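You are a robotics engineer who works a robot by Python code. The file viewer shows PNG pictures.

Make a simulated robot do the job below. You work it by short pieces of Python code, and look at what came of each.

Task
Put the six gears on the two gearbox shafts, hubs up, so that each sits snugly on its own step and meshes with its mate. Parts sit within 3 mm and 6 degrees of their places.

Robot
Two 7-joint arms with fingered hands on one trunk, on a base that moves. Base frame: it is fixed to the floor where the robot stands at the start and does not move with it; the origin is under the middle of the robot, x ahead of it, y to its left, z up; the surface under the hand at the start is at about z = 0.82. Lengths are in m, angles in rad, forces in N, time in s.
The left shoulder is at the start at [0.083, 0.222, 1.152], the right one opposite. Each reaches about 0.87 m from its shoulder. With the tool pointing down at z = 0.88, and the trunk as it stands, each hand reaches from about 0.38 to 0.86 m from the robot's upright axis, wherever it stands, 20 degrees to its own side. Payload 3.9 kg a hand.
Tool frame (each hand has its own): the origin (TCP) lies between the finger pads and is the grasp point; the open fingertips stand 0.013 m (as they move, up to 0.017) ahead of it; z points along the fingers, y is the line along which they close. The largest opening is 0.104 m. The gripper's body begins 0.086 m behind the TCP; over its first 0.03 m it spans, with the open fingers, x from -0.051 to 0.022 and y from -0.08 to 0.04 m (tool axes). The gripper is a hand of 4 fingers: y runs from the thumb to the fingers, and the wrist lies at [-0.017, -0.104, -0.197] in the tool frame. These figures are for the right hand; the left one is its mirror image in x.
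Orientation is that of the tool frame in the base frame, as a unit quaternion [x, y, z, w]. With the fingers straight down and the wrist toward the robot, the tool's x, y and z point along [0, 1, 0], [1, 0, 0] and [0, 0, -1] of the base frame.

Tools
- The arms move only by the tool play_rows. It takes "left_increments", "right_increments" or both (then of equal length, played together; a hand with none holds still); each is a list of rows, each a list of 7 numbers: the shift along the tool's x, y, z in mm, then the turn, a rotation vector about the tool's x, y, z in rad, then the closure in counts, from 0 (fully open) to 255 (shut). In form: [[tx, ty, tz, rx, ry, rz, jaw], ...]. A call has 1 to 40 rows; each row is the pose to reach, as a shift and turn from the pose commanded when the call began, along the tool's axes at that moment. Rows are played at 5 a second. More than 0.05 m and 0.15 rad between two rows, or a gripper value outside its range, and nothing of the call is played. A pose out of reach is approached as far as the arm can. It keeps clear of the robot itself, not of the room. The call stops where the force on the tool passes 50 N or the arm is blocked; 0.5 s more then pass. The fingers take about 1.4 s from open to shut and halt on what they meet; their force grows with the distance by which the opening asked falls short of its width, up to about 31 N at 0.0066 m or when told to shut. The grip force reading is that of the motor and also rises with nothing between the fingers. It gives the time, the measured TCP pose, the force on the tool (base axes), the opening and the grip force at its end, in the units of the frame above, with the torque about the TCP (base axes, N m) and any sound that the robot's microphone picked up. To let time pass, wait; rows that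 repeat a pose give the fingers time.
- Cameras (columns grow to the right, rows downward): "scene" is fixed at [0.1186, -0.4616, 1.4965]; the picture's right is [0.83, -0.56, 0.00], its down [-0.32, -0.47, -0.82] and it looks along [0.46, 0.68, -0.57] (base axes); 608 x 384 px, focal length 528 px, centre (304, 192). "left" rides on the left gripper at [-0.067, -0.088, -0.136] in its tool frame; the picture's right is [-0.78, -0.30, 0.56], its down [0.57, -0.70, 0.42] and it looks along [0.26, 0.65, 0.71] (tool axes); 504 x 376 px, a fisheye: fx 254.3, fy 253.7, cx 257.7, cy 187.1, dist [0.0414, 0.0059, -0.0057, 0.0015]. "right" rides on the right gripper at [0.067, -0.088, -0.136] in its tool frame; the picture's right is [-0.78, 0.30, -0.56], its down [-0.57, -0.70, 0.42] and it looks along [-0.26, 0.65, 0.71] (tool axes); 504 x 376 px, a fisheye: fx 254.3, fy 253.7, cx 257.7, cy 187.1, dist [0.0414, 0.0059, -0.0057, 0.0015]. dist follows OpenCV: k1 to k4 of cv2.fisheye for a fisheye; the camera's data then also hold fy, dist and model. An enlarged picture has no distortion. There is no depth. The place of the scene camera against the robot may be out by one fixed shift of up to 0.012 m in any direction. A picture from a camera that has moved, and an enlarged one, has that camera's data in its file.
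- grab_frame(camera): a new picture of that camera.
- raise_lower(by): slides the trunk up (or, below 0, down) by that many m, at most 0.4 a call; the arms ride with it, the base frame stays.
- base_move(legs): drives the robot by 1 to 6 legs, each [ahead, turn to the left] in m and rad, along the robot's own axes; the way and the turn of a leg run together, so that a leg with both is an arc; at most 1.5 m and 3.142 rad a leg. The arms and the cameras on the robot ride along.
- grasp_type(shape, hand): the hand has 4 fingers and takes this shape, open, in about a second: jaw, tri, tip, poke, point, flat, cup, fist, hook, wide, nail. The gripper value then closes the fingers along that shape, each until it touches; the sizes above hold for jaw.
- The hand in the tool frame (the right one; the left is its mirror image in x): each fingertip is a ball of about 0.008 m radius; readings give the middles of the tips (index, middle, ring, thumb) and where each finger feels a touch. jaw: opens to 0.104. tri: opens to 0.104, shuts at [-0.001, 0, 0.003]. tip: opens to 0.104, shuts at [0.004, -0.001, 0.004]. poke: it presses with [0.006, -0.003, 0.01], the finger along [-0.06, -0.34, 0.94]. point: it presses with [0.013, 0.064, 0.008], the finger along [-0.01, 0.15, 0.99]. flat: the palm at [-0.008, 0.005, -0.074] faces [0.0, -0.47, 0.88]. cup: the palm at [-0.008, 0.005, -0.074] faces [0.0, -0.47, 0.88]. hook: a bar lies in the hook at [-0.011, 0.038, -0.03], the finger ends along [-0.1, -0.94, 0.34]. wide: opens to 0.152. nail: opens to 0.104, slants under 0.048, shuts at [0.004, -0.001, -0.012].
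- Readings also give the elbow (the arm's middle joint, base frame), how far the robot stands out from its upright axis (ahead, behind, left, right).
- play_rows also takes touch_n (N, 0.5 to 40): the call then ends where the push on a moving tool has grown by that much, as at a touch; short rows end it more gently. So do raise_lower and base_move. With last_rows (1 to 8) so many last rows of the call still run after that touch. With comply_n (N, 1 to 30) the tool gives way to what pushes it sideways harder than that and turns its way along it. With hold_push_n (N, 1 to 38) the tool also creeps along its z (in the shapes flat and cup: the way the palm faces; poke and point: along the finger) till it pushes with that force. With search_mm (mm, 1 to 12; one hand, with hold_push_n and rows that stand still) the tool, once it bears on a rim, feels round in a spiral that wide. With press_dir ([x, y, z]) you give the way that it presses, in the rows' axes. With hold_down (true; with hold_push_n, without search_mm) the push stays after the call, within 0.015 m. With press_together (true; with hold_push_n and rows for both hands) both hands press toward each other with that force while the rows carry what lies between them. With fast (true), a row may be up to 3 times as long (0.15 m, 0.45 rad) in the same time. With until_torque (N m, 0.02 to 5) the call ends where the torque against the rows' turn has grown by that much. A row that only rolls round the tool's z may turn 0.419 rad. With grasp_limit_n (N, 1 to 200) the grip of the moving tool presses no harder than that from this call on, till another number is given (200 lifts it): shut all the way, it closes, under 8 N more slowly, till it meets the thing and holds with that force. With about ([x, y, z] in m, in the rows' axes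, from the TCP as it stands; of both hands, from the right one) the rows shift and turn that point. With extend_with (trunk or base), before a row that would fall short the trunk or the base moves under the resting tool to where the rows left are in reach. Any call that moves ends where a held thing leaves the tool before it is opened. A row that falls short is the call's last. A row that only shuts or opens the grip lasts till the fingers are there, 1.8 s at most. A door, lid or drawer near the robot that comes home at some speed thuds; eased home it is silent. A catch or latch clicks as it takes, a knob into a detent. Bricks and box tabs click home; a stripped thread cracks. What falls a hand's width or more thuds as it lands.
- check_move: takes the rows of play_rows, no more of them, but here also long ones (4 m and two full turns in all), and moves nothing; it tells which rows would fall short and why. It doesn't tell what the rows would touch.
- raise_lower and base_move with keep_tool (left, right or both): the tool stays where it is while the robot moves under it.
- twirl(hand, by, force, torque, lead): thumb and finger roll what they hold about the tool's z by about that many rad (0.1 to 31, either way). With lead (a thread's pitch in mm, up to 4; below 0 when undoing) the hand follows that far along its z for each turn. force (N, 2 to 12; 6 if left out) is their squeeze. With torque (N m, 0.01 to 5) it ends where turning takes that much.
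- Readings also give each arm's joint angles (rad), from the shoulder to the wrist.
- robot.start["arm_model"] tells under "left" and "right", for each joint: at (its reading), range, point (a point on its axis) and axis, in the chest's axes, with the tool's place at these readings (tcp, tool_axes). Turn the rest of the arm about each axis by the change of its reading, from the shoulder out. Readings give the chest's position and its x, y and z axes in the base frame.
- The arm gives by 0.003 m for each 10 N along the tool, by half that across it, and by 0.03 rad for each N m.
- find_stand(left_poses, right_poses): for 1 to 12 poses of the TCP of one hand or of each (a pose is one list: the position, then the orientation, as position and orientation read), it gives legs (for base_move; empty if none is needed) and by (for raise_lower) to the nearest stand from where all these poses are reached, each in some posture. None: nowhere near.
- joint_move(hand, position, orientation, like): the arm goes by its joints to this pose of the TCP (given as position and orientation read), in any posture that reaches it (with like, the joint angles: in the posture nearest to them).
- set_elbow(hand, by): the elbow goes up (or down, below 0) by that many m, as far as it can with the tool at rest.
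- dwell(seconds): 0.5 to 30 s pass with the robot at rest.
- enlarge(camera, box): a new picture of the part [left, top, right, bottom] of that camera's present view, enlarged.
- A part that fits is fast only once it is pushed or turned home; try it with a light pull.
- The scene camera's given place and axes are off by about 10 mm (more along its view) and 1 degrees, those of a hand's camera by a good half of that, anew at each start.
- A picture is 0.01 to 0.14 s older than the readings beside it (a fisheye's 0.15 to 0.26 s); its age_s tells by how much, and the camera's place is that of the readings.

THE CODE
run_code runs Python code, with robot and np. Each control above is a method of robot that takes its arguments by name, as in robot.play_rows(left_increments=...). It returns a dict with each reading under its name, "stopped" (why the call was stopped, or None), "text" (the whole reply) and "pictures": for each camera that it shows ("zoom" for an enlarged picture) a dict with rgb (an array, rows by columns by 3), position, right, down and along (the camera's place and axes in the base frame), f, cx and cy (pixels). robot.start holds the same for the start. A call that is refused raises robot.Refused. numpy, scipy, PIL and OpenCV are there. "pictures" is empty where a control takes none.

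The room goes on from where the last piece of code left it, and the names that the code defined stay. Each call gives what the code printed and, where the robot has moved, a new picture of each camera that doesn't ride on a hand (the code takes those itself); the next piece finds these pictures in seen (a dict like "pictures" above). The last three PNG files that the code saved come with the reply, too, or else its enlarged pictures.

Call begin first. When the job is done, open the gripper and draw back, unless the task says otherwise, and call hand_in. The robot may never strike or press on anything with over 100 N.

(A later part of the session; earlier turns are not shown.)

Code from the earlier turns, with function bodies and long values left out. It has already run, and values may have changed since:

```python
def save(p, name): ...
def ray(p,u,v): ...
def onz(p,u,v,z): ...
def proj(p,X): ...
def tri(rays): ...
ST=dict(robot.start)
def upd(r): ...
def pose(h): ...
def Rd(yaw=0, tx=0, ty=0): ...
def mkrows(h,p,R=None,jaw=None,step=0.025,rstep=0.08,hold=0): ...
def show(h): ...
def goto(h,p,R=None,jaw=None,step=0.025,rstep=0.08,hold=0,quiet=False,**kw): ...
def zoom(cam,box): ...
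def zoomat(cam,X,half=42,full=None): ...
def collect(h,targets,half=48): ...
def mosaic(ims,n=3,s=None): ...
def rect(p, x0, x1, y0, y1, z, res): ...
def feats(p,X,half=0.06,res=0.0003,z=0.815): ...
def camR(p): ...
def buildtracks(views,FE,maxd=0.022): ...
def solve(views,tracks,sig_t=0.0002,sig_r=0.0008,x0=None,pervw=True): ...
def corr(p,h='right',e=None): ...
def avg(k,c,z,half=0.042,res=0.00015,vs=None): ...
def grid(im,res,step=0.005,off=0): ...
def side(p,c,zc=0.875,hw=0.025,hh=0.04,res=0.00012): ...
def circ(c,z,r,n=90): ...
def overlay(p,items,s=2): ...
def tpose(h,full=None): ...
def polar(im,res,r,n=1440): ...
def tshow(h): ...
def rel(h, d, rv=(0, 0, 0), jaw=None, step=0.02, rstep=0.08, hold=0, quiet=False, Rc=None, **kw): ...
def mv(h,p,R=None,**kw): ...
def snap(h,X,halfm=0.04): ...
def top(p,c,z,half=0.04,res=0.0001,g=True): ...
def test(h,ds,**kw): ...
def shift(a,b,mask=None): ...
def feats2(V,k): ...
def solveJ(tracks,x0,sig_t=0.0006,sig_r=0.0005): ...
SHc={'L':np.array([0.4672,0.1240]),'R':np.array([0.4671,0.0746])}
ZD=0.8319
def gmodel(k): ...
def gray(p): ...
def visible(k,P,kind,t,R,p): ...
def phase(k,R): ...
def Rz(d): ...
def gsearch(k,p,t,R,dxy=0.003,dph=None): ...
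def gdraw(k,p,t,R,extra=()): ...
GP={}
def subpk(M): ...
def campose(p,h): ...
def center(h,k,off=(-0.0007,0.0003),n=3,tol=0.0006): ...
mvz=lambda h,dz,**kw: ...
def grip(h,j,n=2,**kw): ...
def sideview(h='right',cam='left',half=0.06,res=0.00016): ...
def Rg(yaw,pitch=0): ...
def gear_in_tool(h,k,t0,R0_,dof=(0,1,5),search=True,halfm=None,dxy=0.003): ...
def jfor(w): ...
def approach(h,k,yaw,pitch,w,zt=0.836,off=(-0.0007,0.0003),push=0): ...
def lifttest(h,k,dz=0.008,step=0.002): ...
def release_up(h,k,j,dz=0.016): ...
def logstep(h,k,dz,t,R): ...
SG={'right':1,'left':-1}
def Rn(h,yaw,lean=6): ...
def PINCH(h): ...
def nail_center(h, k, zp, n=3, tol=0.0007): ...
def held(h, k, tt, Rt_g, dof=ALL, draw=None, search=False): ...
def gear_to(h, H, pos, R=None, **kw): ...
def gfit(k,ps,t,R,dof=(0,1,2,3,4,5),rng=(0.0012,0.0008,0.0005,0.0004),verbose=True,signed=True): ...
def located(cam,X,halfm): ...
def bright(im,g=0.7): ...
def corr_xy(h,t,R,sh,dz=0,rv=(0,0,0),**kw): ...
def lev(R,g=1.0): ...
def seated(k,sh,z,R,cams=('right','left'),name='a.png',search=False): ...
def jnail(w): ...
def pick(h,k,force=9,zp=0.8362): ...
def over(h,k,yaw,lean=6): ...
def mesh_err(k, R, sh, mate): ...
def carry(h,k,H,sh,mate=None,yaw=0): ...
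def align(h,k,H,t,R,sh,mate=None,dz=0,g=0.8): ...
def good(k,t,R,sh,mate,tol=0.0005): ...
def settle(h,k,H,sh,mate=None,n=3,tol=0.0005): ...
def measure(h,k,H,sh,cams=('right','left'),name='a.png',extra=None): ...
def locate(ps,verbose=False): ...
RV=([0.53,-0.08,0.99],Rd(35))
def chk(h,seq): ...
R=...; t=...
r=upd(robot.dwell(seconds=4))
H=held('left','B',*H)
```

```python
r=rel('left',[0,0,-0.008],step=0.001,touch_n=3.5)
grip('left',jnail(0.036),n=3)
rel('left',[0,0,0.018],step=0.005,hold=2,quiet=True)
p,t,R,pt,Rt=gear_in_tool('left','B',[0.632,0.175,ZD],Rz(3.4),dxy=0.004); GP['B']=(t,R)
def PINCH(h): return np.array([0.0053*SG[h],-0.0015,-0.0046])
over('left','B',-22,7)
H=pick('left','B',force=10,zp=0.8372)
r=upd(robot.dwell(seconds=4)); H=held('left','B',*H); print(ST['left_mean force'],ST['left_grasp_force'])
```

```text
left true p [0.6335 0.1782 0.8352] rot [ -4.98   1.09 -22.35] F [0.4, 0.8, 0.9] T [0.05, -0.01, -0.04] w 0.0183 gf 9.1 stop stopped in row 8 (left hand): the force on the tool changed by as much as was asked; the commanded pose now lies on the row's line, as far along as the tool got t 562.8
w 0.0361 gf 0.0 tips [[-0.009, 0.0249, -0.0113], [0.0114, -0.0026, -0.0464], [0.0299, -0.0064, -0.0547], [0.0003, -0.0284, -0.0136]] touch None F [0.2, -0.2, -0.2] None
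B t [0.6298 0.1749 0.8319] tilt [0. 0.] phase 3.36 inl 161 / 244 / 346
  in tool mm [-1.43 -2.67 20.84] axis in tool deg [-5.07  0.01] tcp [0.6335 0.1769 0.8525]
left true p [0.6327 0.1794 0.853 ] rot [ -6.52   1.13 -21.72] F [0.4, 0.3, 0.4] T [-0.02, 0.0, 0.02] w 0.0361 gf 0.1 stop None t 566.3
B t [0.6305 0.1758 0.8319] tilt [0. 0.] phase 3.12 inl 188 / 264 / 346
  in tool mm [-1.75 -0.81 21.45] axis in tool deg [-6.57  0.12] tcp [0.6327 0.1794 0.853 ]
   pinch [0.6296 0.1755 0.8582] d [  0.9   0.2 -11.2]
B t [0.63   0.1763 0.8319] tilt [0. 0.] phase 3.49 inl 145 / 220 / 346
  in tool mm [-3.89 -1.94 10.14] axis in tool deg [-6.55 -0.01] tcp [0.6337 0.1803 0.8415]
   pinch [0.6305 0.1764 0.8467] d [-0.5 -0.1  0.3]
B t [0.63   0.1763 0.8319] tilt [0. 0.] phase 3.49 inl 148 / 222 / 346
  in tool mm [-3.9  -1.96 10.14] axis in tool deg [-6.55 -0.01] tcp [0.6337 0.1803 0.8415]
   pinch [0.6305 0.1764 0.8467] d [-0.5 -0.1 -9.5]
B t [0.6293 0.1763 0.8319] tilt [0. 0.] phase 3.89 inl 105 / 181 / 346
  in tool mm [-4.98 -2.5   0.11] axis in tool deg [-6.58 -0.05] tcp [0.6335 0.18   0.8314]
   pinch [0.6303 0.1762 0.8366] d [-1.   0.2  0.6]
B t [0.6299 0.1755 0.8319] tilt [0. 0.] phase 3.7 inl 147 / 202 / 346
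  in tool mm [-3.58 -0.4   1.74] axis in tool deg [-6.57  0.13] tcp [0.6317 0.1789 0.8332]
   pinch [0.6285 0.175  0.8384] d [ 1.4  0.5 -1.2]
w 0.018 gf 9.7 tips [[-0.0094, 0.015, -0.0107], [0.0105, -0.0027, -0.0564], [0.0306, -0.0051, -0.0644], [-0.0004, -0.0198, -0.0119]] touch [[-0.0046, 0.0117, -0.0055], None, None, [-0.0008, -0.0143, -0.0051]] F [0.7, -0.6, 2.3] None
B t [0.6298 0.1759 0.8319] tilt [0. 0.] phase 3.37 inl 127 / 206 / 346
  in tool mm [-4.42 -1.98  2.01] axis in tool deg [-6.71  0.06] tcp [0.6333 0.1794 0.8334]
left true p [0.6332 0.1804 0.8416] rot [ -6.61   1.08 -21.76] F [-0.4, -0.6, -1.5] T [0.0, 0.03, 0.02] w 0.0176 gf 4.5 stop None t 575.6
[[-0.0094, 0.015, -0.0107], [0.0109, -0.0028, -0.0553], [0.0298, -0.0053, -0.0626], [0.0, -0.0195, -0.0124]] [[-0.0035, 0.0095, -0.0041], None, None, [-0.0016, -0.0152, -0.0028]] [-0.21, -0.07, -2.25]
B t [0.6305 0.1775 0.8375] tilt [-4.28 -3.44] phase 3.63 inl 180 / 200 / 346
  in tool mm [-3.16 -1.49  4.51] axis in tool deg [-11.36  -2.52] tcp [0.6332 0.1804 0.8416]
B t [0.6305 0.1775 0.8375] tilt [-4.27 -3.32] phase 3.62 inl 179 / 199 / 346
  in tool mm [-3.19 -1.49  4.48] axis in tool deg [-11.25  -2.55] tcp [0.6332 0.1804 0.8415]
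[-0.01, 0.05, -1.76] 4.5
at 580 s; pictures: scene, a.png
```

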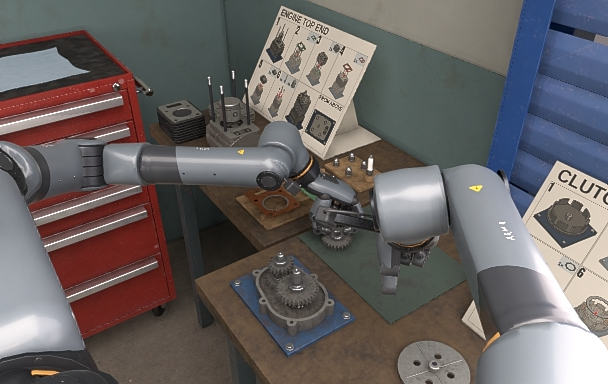

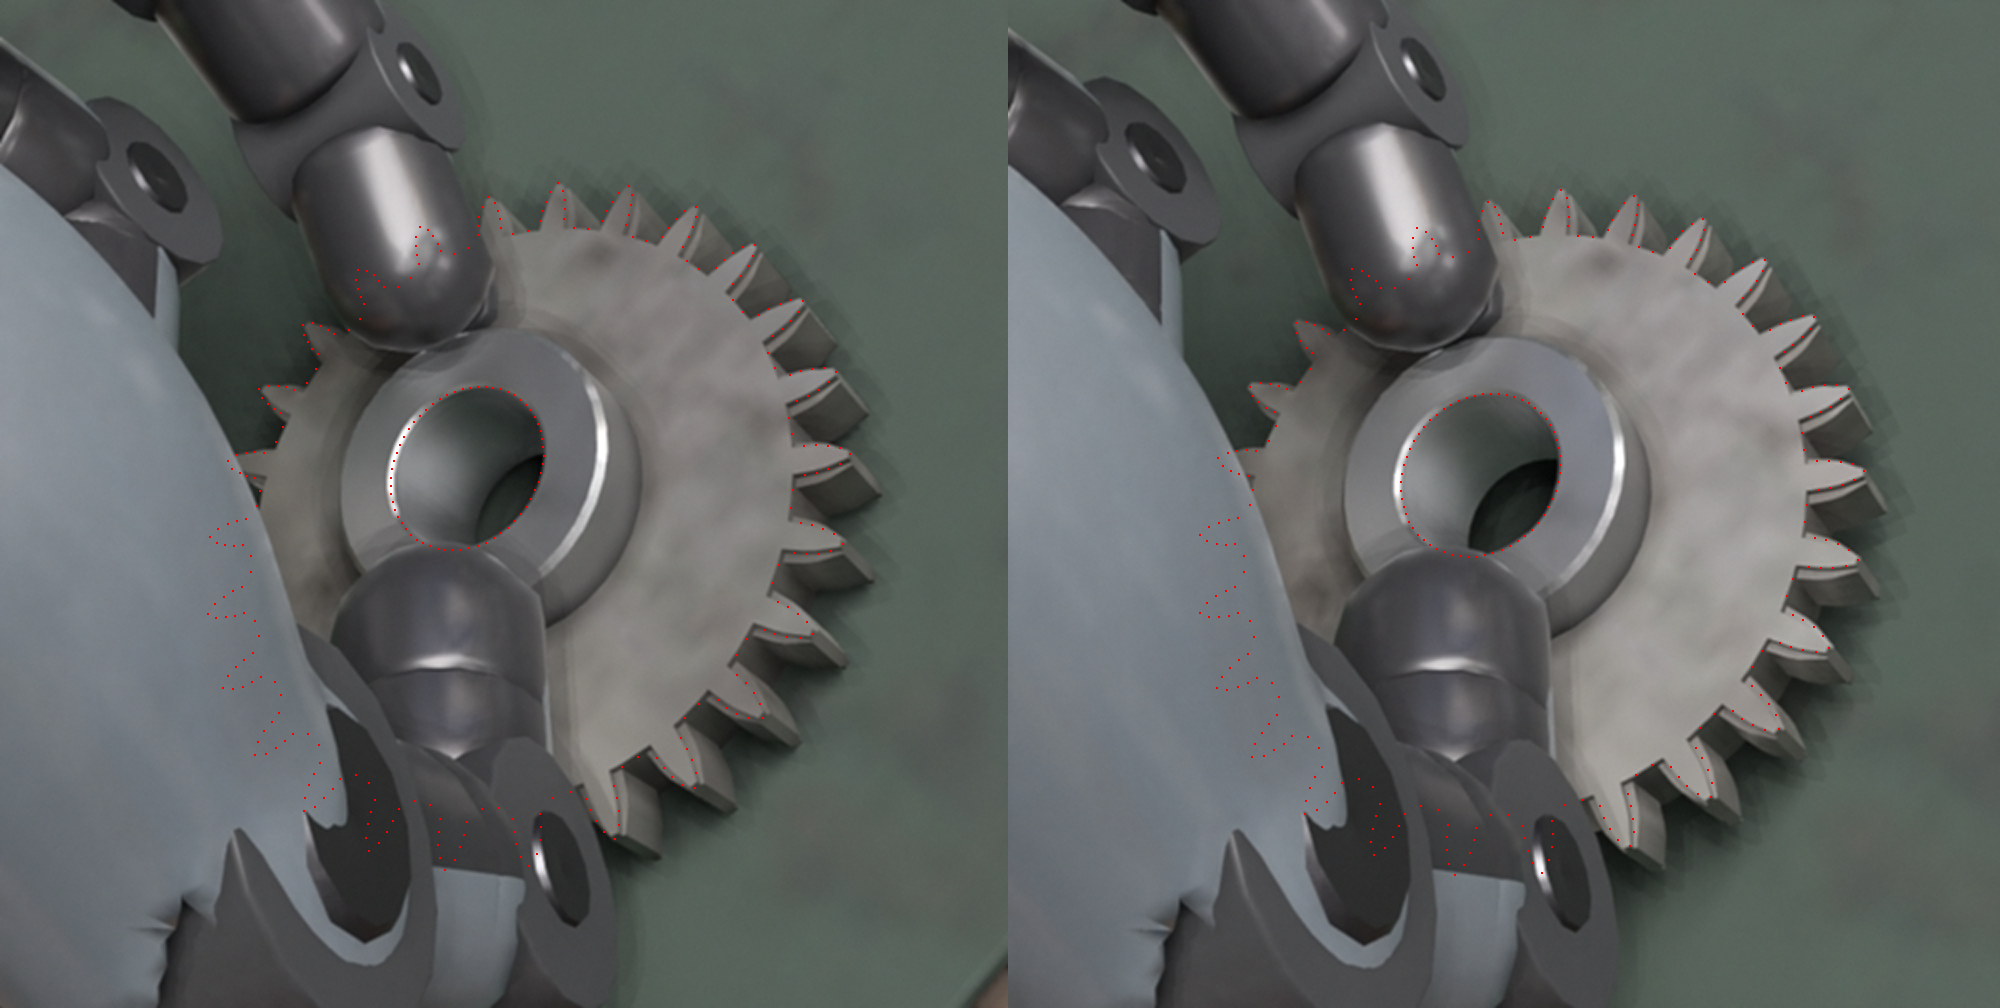

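```python
pt,Rt=tpose('left'); R=Rt@H[1]
rel('left',[0,0,0.002],lev(R,1.0),step=0.002,rstep=0.02,hold=3)
H=held('left','B',*H); print(ST.get('left_mean force'))
pt,Rt=tpose('left'); rows=[]
for d in [(-10,0,0),(-20,0,0),(-10,0,0),(0,0,0),(0,-10,0),(0,5,0),(0,0,0),(0,0,10),(0,0,0),(0,0,10),(0,0,0),(0,0,0),(0,0,0)]:
    rows.append([*map(float,Rt.T@np.array(d,float)),0,0,0,255])
r=upd(robot.play_rows(left_increments=rows)); tshow('left'); print(r.get('left_touch'),r.get('left_mean force'))
H=held('left','B',*H)
for i in range(2):
    r=upd(robot.dwell(seconds=8)); H=held('left','B',*H,draw='a.png'); print(ST['left_mean force'],ST['left_grasp_force'],r.get('left_touch'))
```

```text
left true p [0.6338 0.1797 0.8449] rot [-10.93   4.54 -21.51] F [0.5, 0.9, 0.0] T [-0.03, 0.0, 0.0] w 0.0053 gf 0.1 stop stopped in row 8 (left hand): the held thing left the tool; the commanded pose is now the measured one t 581.5
B t [0.6318 0.1758 0.8432] tilt [-11.06  -3.16] phase 2.71 inl 30 / 44 / 346
  in tool mm [-3.92 -0.36  2.62] axis in tool deg [-18.03 -11.42] tcp [0.6338 0.1797 0.8449]
[-0.18, -0.58, -0.3]
left true p [0.6328 0.1794 0.8451] rot [-11.05   4.6  -21.6 ] F [0.0, 1.0, -0.3] T [0.0, -0.02, 0.01] w 0.0 gf 10.1 stop None t 584.2
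None [-0.07, -0.21, -0.26]
B t [0.6329 0.1747 0.84  ] tilt [-12.79   3.21] phase 0.97 inl 29 / 38 / 346
  in tool mm [-3.29  2.01  5.76] axis in tool deg [-12.9  -15.39] tcp [0.6328 0.1794 0.8451]
B t [0.6327 0.1743 0.8399] tilt [-13.99   4.17] phase 1.56 inl 31 / 55 / 346
  in tool mm [-3.39  1.95  6.06] axis in tool deg [-12.36 -16.84] tcp [0.6328 0.1792 0.8452]
[0.0, -0.04, -0.02] 10.4 None
B t [0.6316 0.1743 0.8417] tilt [-13.71   3.37] phase 2.2 inl 30 / 51 / 346
  in tool mm [-4.12  0.8   4.48] axis in tool deg [-13.01 -16.29] tcp [0.6328 0.1792 0.8452]
[-0.01, -0.13, -0.13] 9.7 None
at 600 s; pictures: scene, a.png
```

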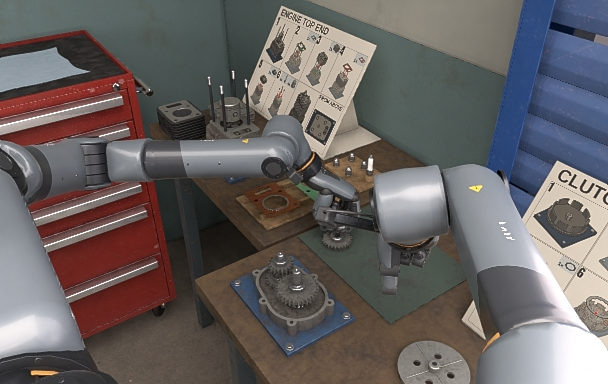

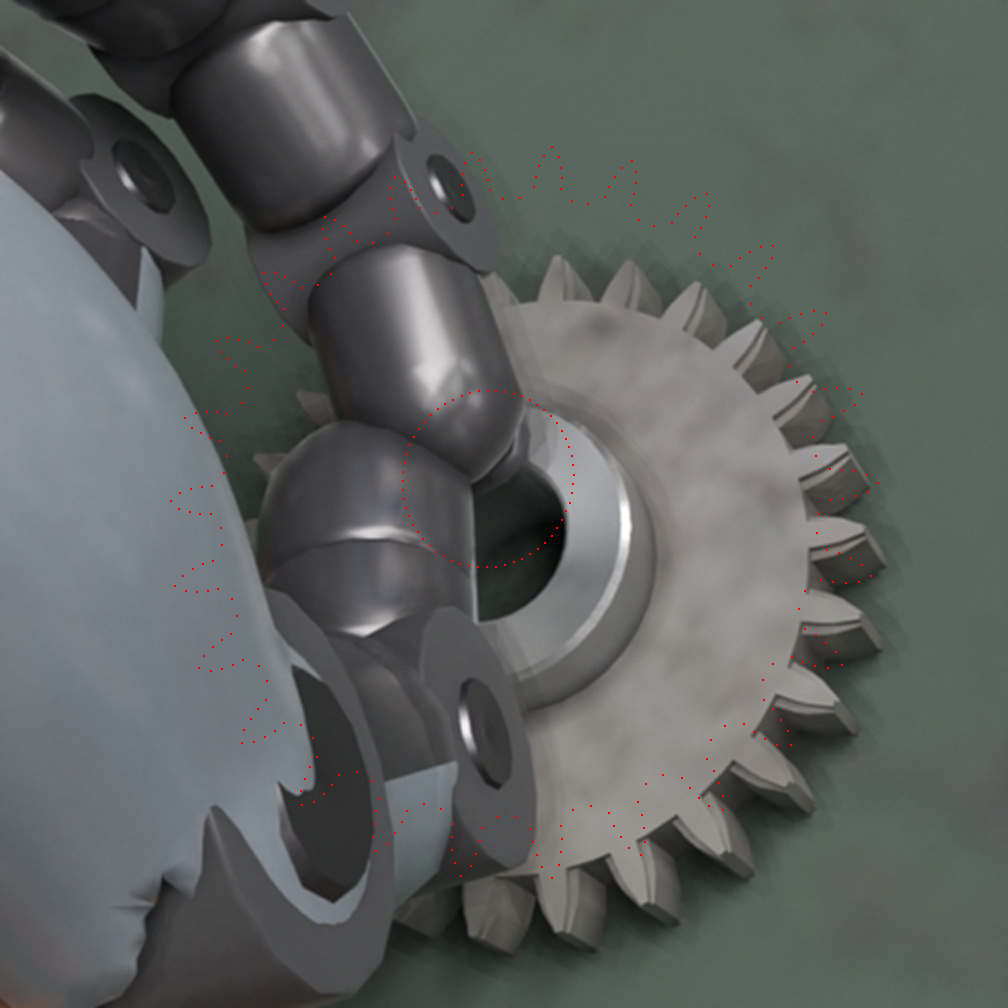

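```python
rel('left',[0,0,0.012],step=0.005,quiet=True)
grip('left',jnail(0.036),n=4)
p,t,R,pt,Rt=gear_in_tool('left','B',[0.630,0.176,ZD],Rz(3.4),dxy=0.005); GP['B']=(t,R)
def PINCH(h): return np.array([0.0046*SG[h],-0.0012,-0.0046])
def shake(h,k,H):
    pt,Rt=tpose(h); rows=[]
    for d in [(-10,0,0),(-20,0,0),(-10,0,0),(0,0,0),(0,-10,0),(0,5,0),(0,0,0),(0,0,8),(0,0,0),(0,0,8),(0,0,0),(0,0,0),(0,0,0)]:
        rows.append([*map(float,Rt.T@np.array(d,float)),0,0,0,255])
    r=upd(robot.play_rows(**{h+'_increments':rows})); tshow(h); print(r.get(h+'_touch'),r.get(h+'_mean force'))
    if r['stopped'] or r[h+'_grip_width']<0.01: return None
    H=held(h,k,*H)
    r=upd(robot.dwell(seconds=8)); H=held(h,k,*H); print(ST[h+'_mean force'],ST[h+'_grasp_force'],r.get(h+'_touch'))
    return H
over('left','B',-22,4)
H=pick('left','B',force=14,zp=0.8375); print(ST['left_grasp_force'])
H=shake('left','B',H)
```

```text
w 0.0361 gf 0.0 tips [[-0.009, 0.0251, -0.0117], [0.0115, -0.0038, -0.0462], [0.0296, -0.0072, -0.0541], [-0.0002, -0.0274, -0.0125]] touch None F [-0.5, -1.2, 0.1] None
B t [0.6322 0.1792 0.8319] tilt [0. 0.] phase 5.51 inl 172 / 223 / 346
  in tool mm [ 3.77 -0.66 25.06] axis in tool deg [-11.49  -2.33] tcp [0.6343 0.1798 0.8572]
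left true p [0.635  0.1829 0.8528] rot [ -4.12   0.66 -21.73] F [0.5, -0.7, 0.6] T [0.03, -0.04, 0.03] w 0.0361 gf 0.0 stop None t 603.6
B t [0.6322 0.1799 0.8319] tilt [0. 0.] phase 5.36 inl 182 / 261 / 346
  in tool mm [-2.29 -1.54 21.15] axis in tool deg [-4.15  0.13] tcp [0.635  0.1829 0.8528]
   pinch [0.6323 0.1794 0.8577] d [ -0.1   0.5 -10.7]
B t [0.6324 0.1797 0.8319] tilt [0. 0.] phase 5.2 inl 194 / 244 / 346
  in tool mm [-3.92 -1.58 11.22] axis in tool deg [-4.08  0.08] tcp [0.6356 0.1834 0.8428]
   pinch [0.6329 0.1799 0.8477] d [-0.5 -0.3 -0.7]
B t [0.6324 0.1796 0.8319] tilt [0. 0.] phase 5.23 inl 195 / 244 / 346
  in tool mm [-3.93 -1.57 11.22] axis in tool deg [-4.08  0.08] tcp [0.6356 0.1834 0.8428]
   pinch [0.6329 0.1799 0.8477] d [ -0.5  -0.3 -10.2]
B t [0.6296 0.1788 0.8319] tilt [0. 0.] phase 5.47 inl 154 / 215 / 346
  in tool mm [-3.65 -1.52  0.76] axis in tool deg [-4.13  0.1 ] tcp [0.6324 0.1817 0.8324]
   pinch [0.6297 0.1781 0.8373] d [-0.1  0.6  0.2]
w 0.0181 gf 13.8 tips [[-0.0087, 0.015, -0.0111], [0.0109, -0.0032, -0.0562], [0.0295, -0.0052, -0.0635], [0.0002, -0.0202, -0.013]] touch [[-0.0055, 0.0112, -0.0051], None, None, [0.0004, -0.0142, -0.0058]] F [0.2, -1.1, 2.4] None
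B t [0.6308 0.1802 0.8319] tilt [0. 0.] phase 5.48 inl 172 / 207 / 346
  in tool mm [-3.27 -1.43  3.04] axis in tool deg [-4.16  0.25] tcp [0.6334 0.1829 0.8347]
left true p [0.6332 0.1848 0.8404] rot [ -4.11   0.58 -21.75] F [-0.1, 0.2, -1.5] T [-0.01, 0.02, 0.0] w 0.0168 gf 14.3 stop None t 611.3
[[-0.0079, 0.0153, -0.0106], [0.0113, -0.0027, -0.0568], [0.0296, -0.0053, -0.0639], [-0.0005, -0.0209, -0.0128]] [[-0.004, 0.01, -0.0042], None, None, [-0.0005, -0.0151, -0.004]] [0.03, -0.07, -1.78]
B t [0.6308 0.1825 0.8365] tilt [-1.54 -0.6 ] phase 4.59 inl 171 / 199 / 346
  in tool mm [-2.74 -1.35  4.1 ] axis in tool deg [-5.24 -1.01] tcp [0.6332 0.1848 0.8404]
14.3
left true p [0.6347 0.1821 0.8413] rot [ -4.1    0.67 -21.75] F [0.5, -0.3, -1.6] T [-0.02, -0.02, -0.01] w 0.0168 gf 13.8 stop None t 614.0
[[-0.0037, 0.0094, -0.0042], None, None, [-0.001, -0.0155, -0.0037]] [0.37, -0.07, -2.11]
B t [0.6324 0.1798 0.8373] tilt [-1.78 -1.18] phase 4.72 inl 171 / 197 / 346
  in tool mm [-2.68 -1.28  4.18] axis in tool deg [-5.87 -1.1 ] tcp [0.6347 0.1821 0.8413]
B t [0.6322 0.1793 0.8376] tilt [-2.05 -1.4 ] phase 5.97 inl 168 / 197 / 346
  in tool mm [-2.92 -1.3   4.2 ] axis in tool deg [-6.18 -1.24] tcp [0.6346 0.1818 0.8416]
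[0.03, -0.01, -1.88] 13.8 [[-0.0036, 0.01, -0.0037], None, None, [0.0008, -0.0151, -0.0038]]
at 622 s; pictures: scene, a.png
```

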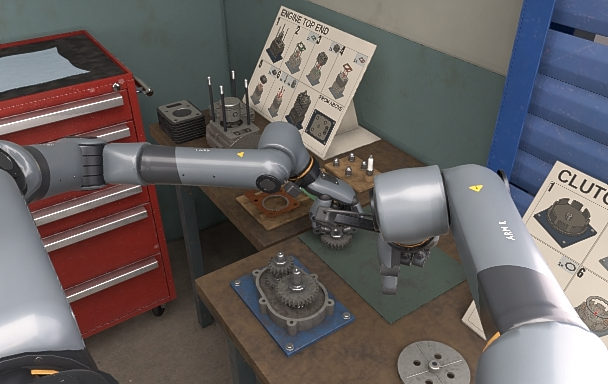

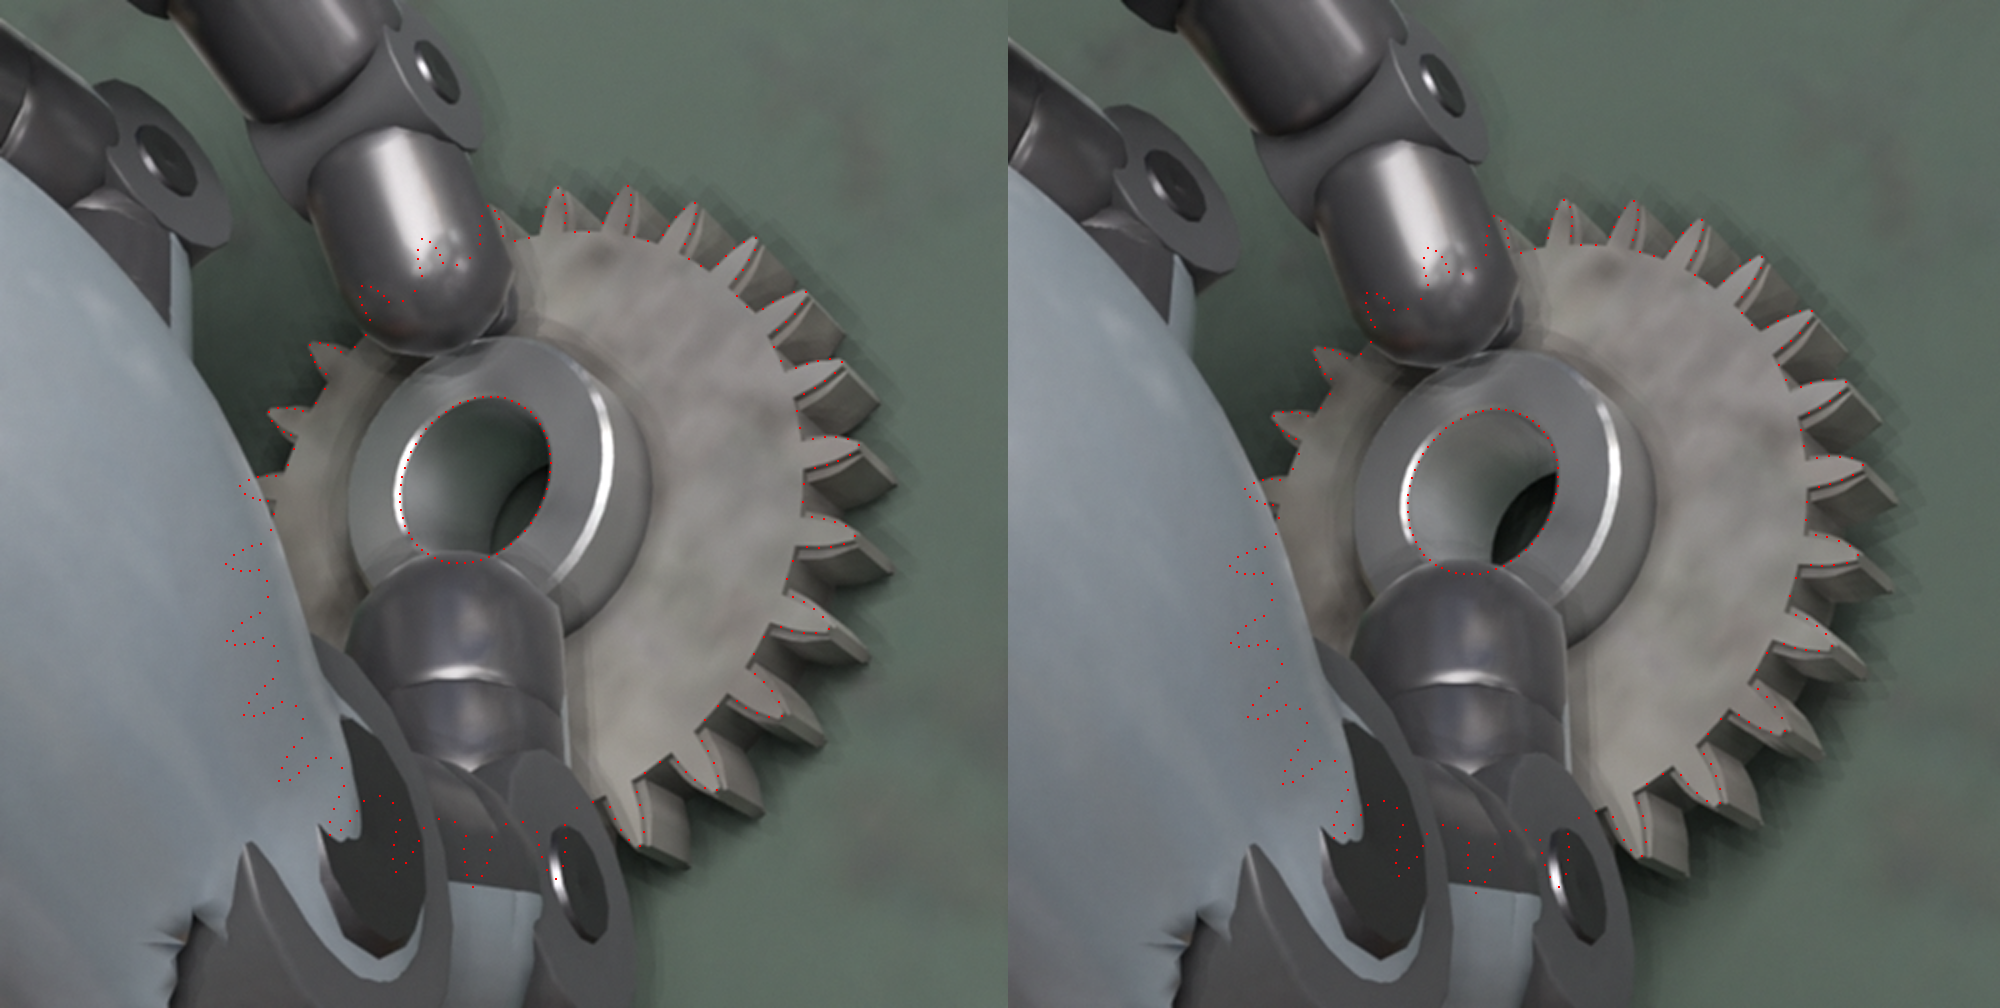

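```python
pt,Rt=tpose('left'); R=Rt@H[1]
e_=mesh_err('B',Rz(-6)@R,'R','E')-6; print(e_)
r=rel('left',[0,0,0.001],lev(R,0.7)+np.array([0,0,np.radians(e_)]),step=0.002,rstep=0.02,hold=3)
H=held('left','B',*H); print(ST.get('left_mean force'))
if not r['stopped'] and ST['left_grasp_force']>11:
    H=carry('left','B',H,'R','E')
    H,t,R=measure('left','B',H,'R'); good('B',t,R,'R','E')
    align('left','B',H,t,R,'R','E',0.9255-t[2])
    H,t,R=settle('left','B',H,'R','E',n=4,tol=0.00045); tshow('left')
```

```text
-2.6821243787065274
left true p [0.6346 0.1826 0.8435] rot [ -5.01   2.21 -24.59] F [-0.5, 0.3, -2.2] T [0.04, 0.0, 0.05] w 0.0155 gf 13.7 stop None t 623.3
B t [0.6321 0.1802 0.8394] tilt [-0.19 -1.16] phase 2.96 inl 172 / 197 / 346
  in tool mm [-2.84 -1.2   4.36] axis in tool deg [-6.45 -0.77] tcp [0.6346 0.1826 0.8435]
[-0.06, -0.67, -1.99]
left true p [0.6322 0.1823 0.8872] rot [ -4.9    2.14 -24.54] F [0.5, 0.8, -2.0] T [-0.02, -0.03, 0.0] w 0.0155 gf 14.3 stop None t 624.9
turn 0.27464948244642073
left true p [0.5535 0.0778 0.9422] rot [ -5.06   2.02 -24.5 ] F [-0.5, -0.5, -1.9] T [0.02, -0.01, 0.0] w 0.0164 gf 13.7 stop None t 628.3
left true p [0.4698 0.0772 0.9364] rot [ -4.98   2.1  -23.97] F [0.8, 0.8, -2.3] T [0.04, 0.01, 0.0] w 0.0164 gf 13.7 stop None t 630.7
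B t [0.4674 0.0752 0.9323] tilt [-0.23 -3.2 ] phase 2.44 inl 147 / 177 / 346
  in tool mm [-2.48 -1.24  4.35] axis in tool deg [-8.26  0.08] tcp [0.4698 0.0772 0.9364]
B t [0.4671 0.0754 0.9326] tilt [ 0.03 -3.29] phase 2.51 inl 404 / 472 / 692
bottom z 0.9226 offset mm [-0.03  1.4 ] hubtop offset [-0.02  0.36] in tool [-2.81 -1.82  3.5 ] [-8.2  0.4] [np.int64(402), np.int64(402), np.int64(402), np.int64(404), np.int64(235)]
off 1.34 tilt 3.29 mesh 0.78
B t [0.468  0.0739 0.9263] tilt [-0.11 -0.93] phase 3.21 inl 420 / 481 / 692
bottom z 0.9163 offset mm [ 0.97 -0.53] hubtop offset [ 0.93 -0.82] in tool [-2.62 -1.56  3.71] [-8.5  0.1] [np.int64(418), np.int64(422), np.int64(418), np.int64(415), np.int64(420)]
off 1.11 tilt 0.94 mesh 0.08
B t [0.467  0.0751 0.9261] tilt [-0.33 -0.31] phase 3.1 inl 416 / 470 / 692
bottom z 0.9161 offset mm [-0.05  0.57] hubtop offset [-0.15  0.47] in tool [-2.57 -1.51  3.73] [-8.7  0.1] [np.int64(420), np.int64(419), np.int64(419), np.int64(418), np.int64(419)]
off 0.57 tilt 0.45 mesh 0.18
B t [0.4675 0.075  0.9255] tilt [0.05 0.04] phase 3.24 inl 414 / 478 / 692
bottom z 0.9155 offset mm [0.43 0.35] hubtop offset [0.45 0.36] in tool [-2.7  -1.62  3.66] [-8.8  0.1] [np.int64(412), np.int64(411), np.int64(412), np.int64(414), np.int64(410)]
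off 0.56 tilt 0.06 mesh 0.04
B t [0.4671 0.0739 0.9257] tilt [0.06 0.06] phase 3.19 inl 417 / 474 / 692
bottom z 0.9157 offset mm [-0.01 -0.73] hubtop offset [ 0.01 -0.71] in tool [-2.62 -1.62  3.62] [-8.6  0.1] [np.int64(412), np.int64(417), np.int64(411), np.int64(414), np.int64(404)]
off 0.73 tilt 0.08 mesh 0.09
left true p [0.4684 0.0754 0.9299] rot [ -8.65   1.72 -23.17] F [-0.3, 0.5, -1.9] T [0.02, -0.02, 0.01] w 0.0164 gf 14.2 stop None t 634.1
at 634 s; pictures: scene, a.png
```

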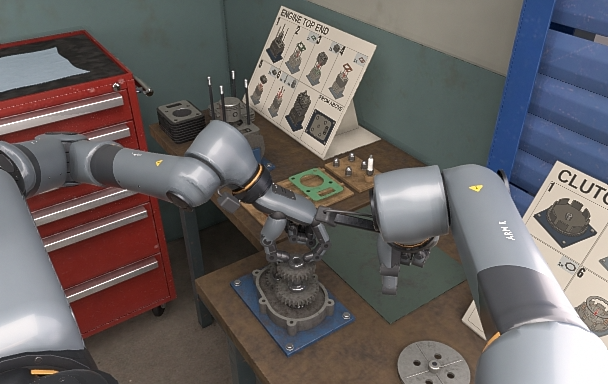

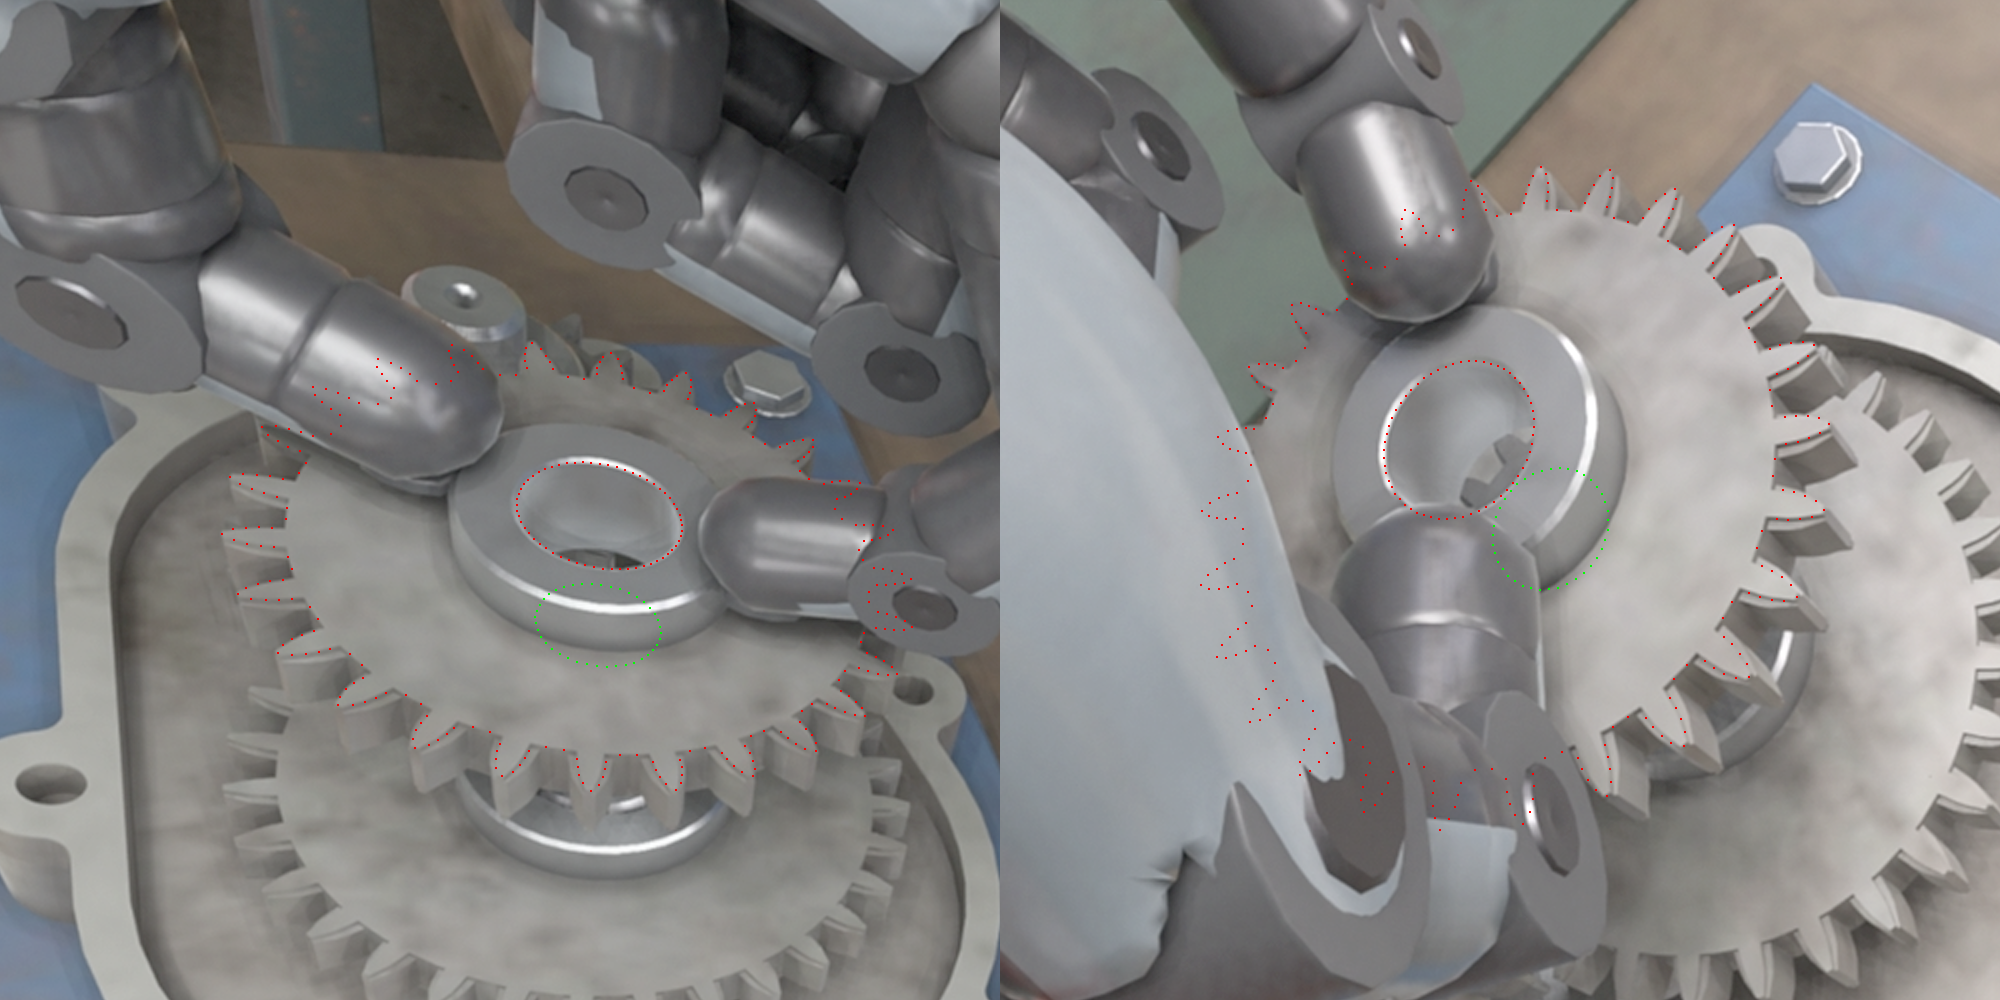

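```python
rel('left',[0,0.0005,-0.0015],hold=2,quiet=True)
H,t,R=measure('left','B',H,'R')
if good('B',t,R,'R','E',0.0007):
    d=SHc['R']-t[:2]
    r=rel('left',[0.5*d[0],0.5*d[1],0.9065-t[2]],step=0.001,touch_n=3,hold=1); print(r.get('left_touch'))
    H,t,R=measure('left','B',H,'R'); good('B',t,R,'R','E')
```

```text
B t [0.4668 0.0744 0.9251] tilt [-0.02 -0.09] phase 3.12 inl 394 / 480 / 692
bottom z 0.9151 offset mm [-0.28 -0.14] hubtop offset [-0.29 -0.16] in tool [-2.6  -1.67  3.42] [-8.8  0.1] [np.int64(396), np.int64(395), np.int64(400), np.int64(402), np.int64(393)]
off 0.31 tilt 0.09 mesh 0.16
left true p [0.4687 0.0769 0.9074] rot [ -8.7    1.67 -23.15] F [2.3, 0.7, -2.3] T [0.02, -0.01, 0.03] w 0.0164 gf 13.8 stop None t 639.1
[[-0.0045, 0.0106, -0.0043], None, None, [-0.0004, -0.0157, -0.0042]]
B t [0.4669 0.0752 0.9065] tilt [-0.9  0.3] phase 3.01 inl 396 / 475 / 692
bottom z 0.8965 offset mm [-0.07  0.55] hubtop offset [-0.35  0.65] in tool [-2.54 -1.72  3.55] [-8.8 -0.8] [np.int64(401), np.int64(399), np.int64(404), np.int64(397), np.int64(397)]
off 0.56 tilt 0.94 mesh 0.28
at 639 s; pictures: scene, a.png
```

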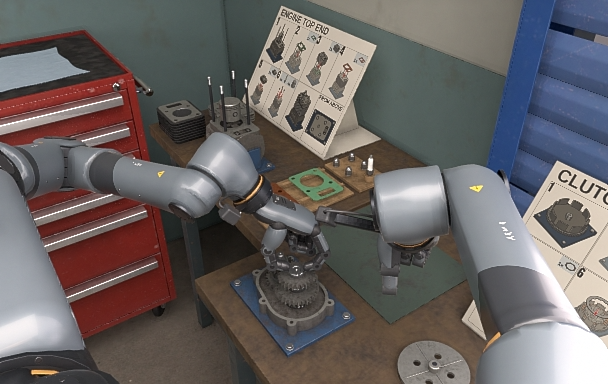

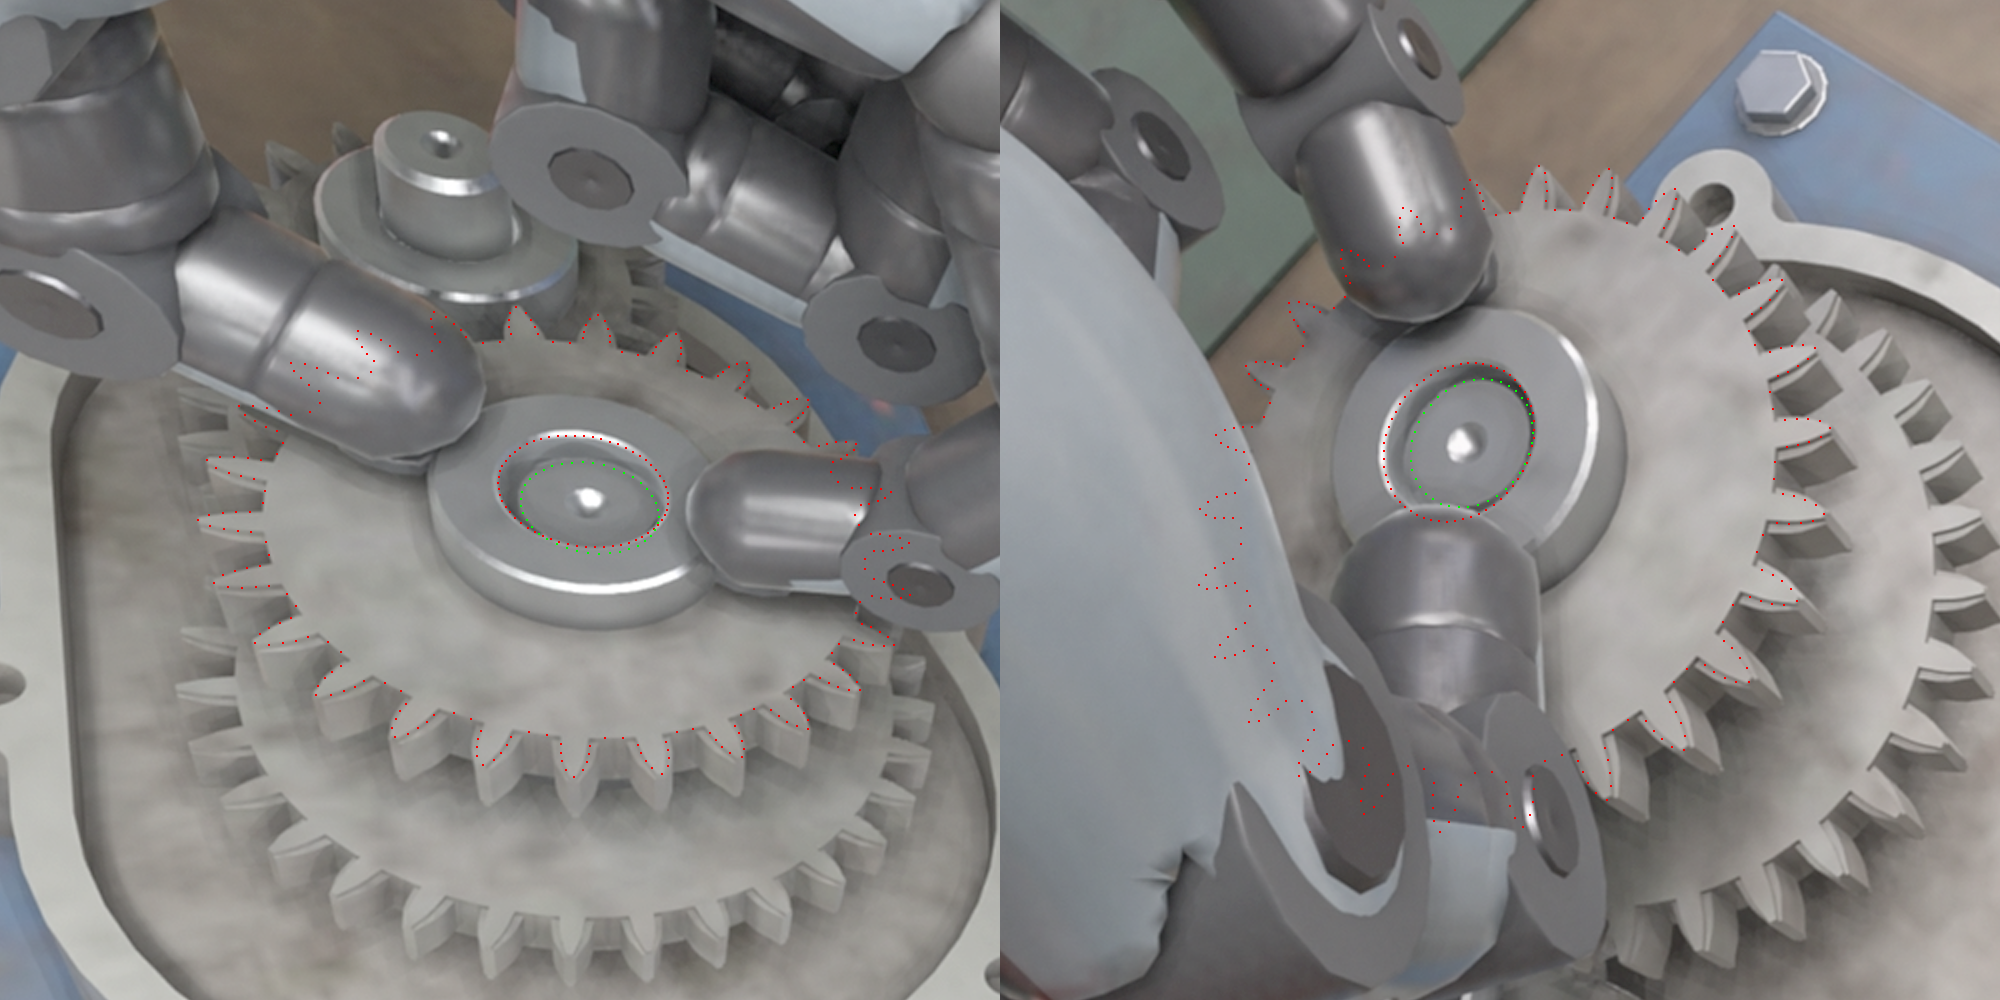

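```python
r=rel('left',[0.0002,-0.0002,-0.0165],step=0.001,touch_n=4); print(r.get('left_touch'))
H,t,R=measure('left','B',H,'R'); good('B',t,R,'R','E')
```

```text
left true p [0.4689 0.0763 0.895 ] rot [ -8.68   1.67 -23.23] F [0.8, -0.5, -0.7] T [0.02, 0.06, -0.04] w 0.0164 gf 14.2 stop stopped in row 16 (left hand): the force on the tool changed by as much as was asked; the commanded pose now lies on the row's line, as far along as the tool got t 642.9
[[-0.0044, 0.0101, -0.0042], None, None, [0.0001, -0.0148, -0.0041]]
B t [0.4669 0.0747 0.8928] tilt [-1.35  0.9 ] phase 4.02 inl 381 / 451 / 692
bottom z 0.8828 offset mm [ 0.   -0.08] hubtop offset [-0.42  0.2 ] in tool [-2.79 -1.96  4.07] [-8.4 -1.5] [np.int64(382), np.int64(381), np.int64(379), np.int64(378), np.int64(379)]
off 0.07 tilt 1.62 mesh -0.73
at 643 s; pictures: scene, a.png
```

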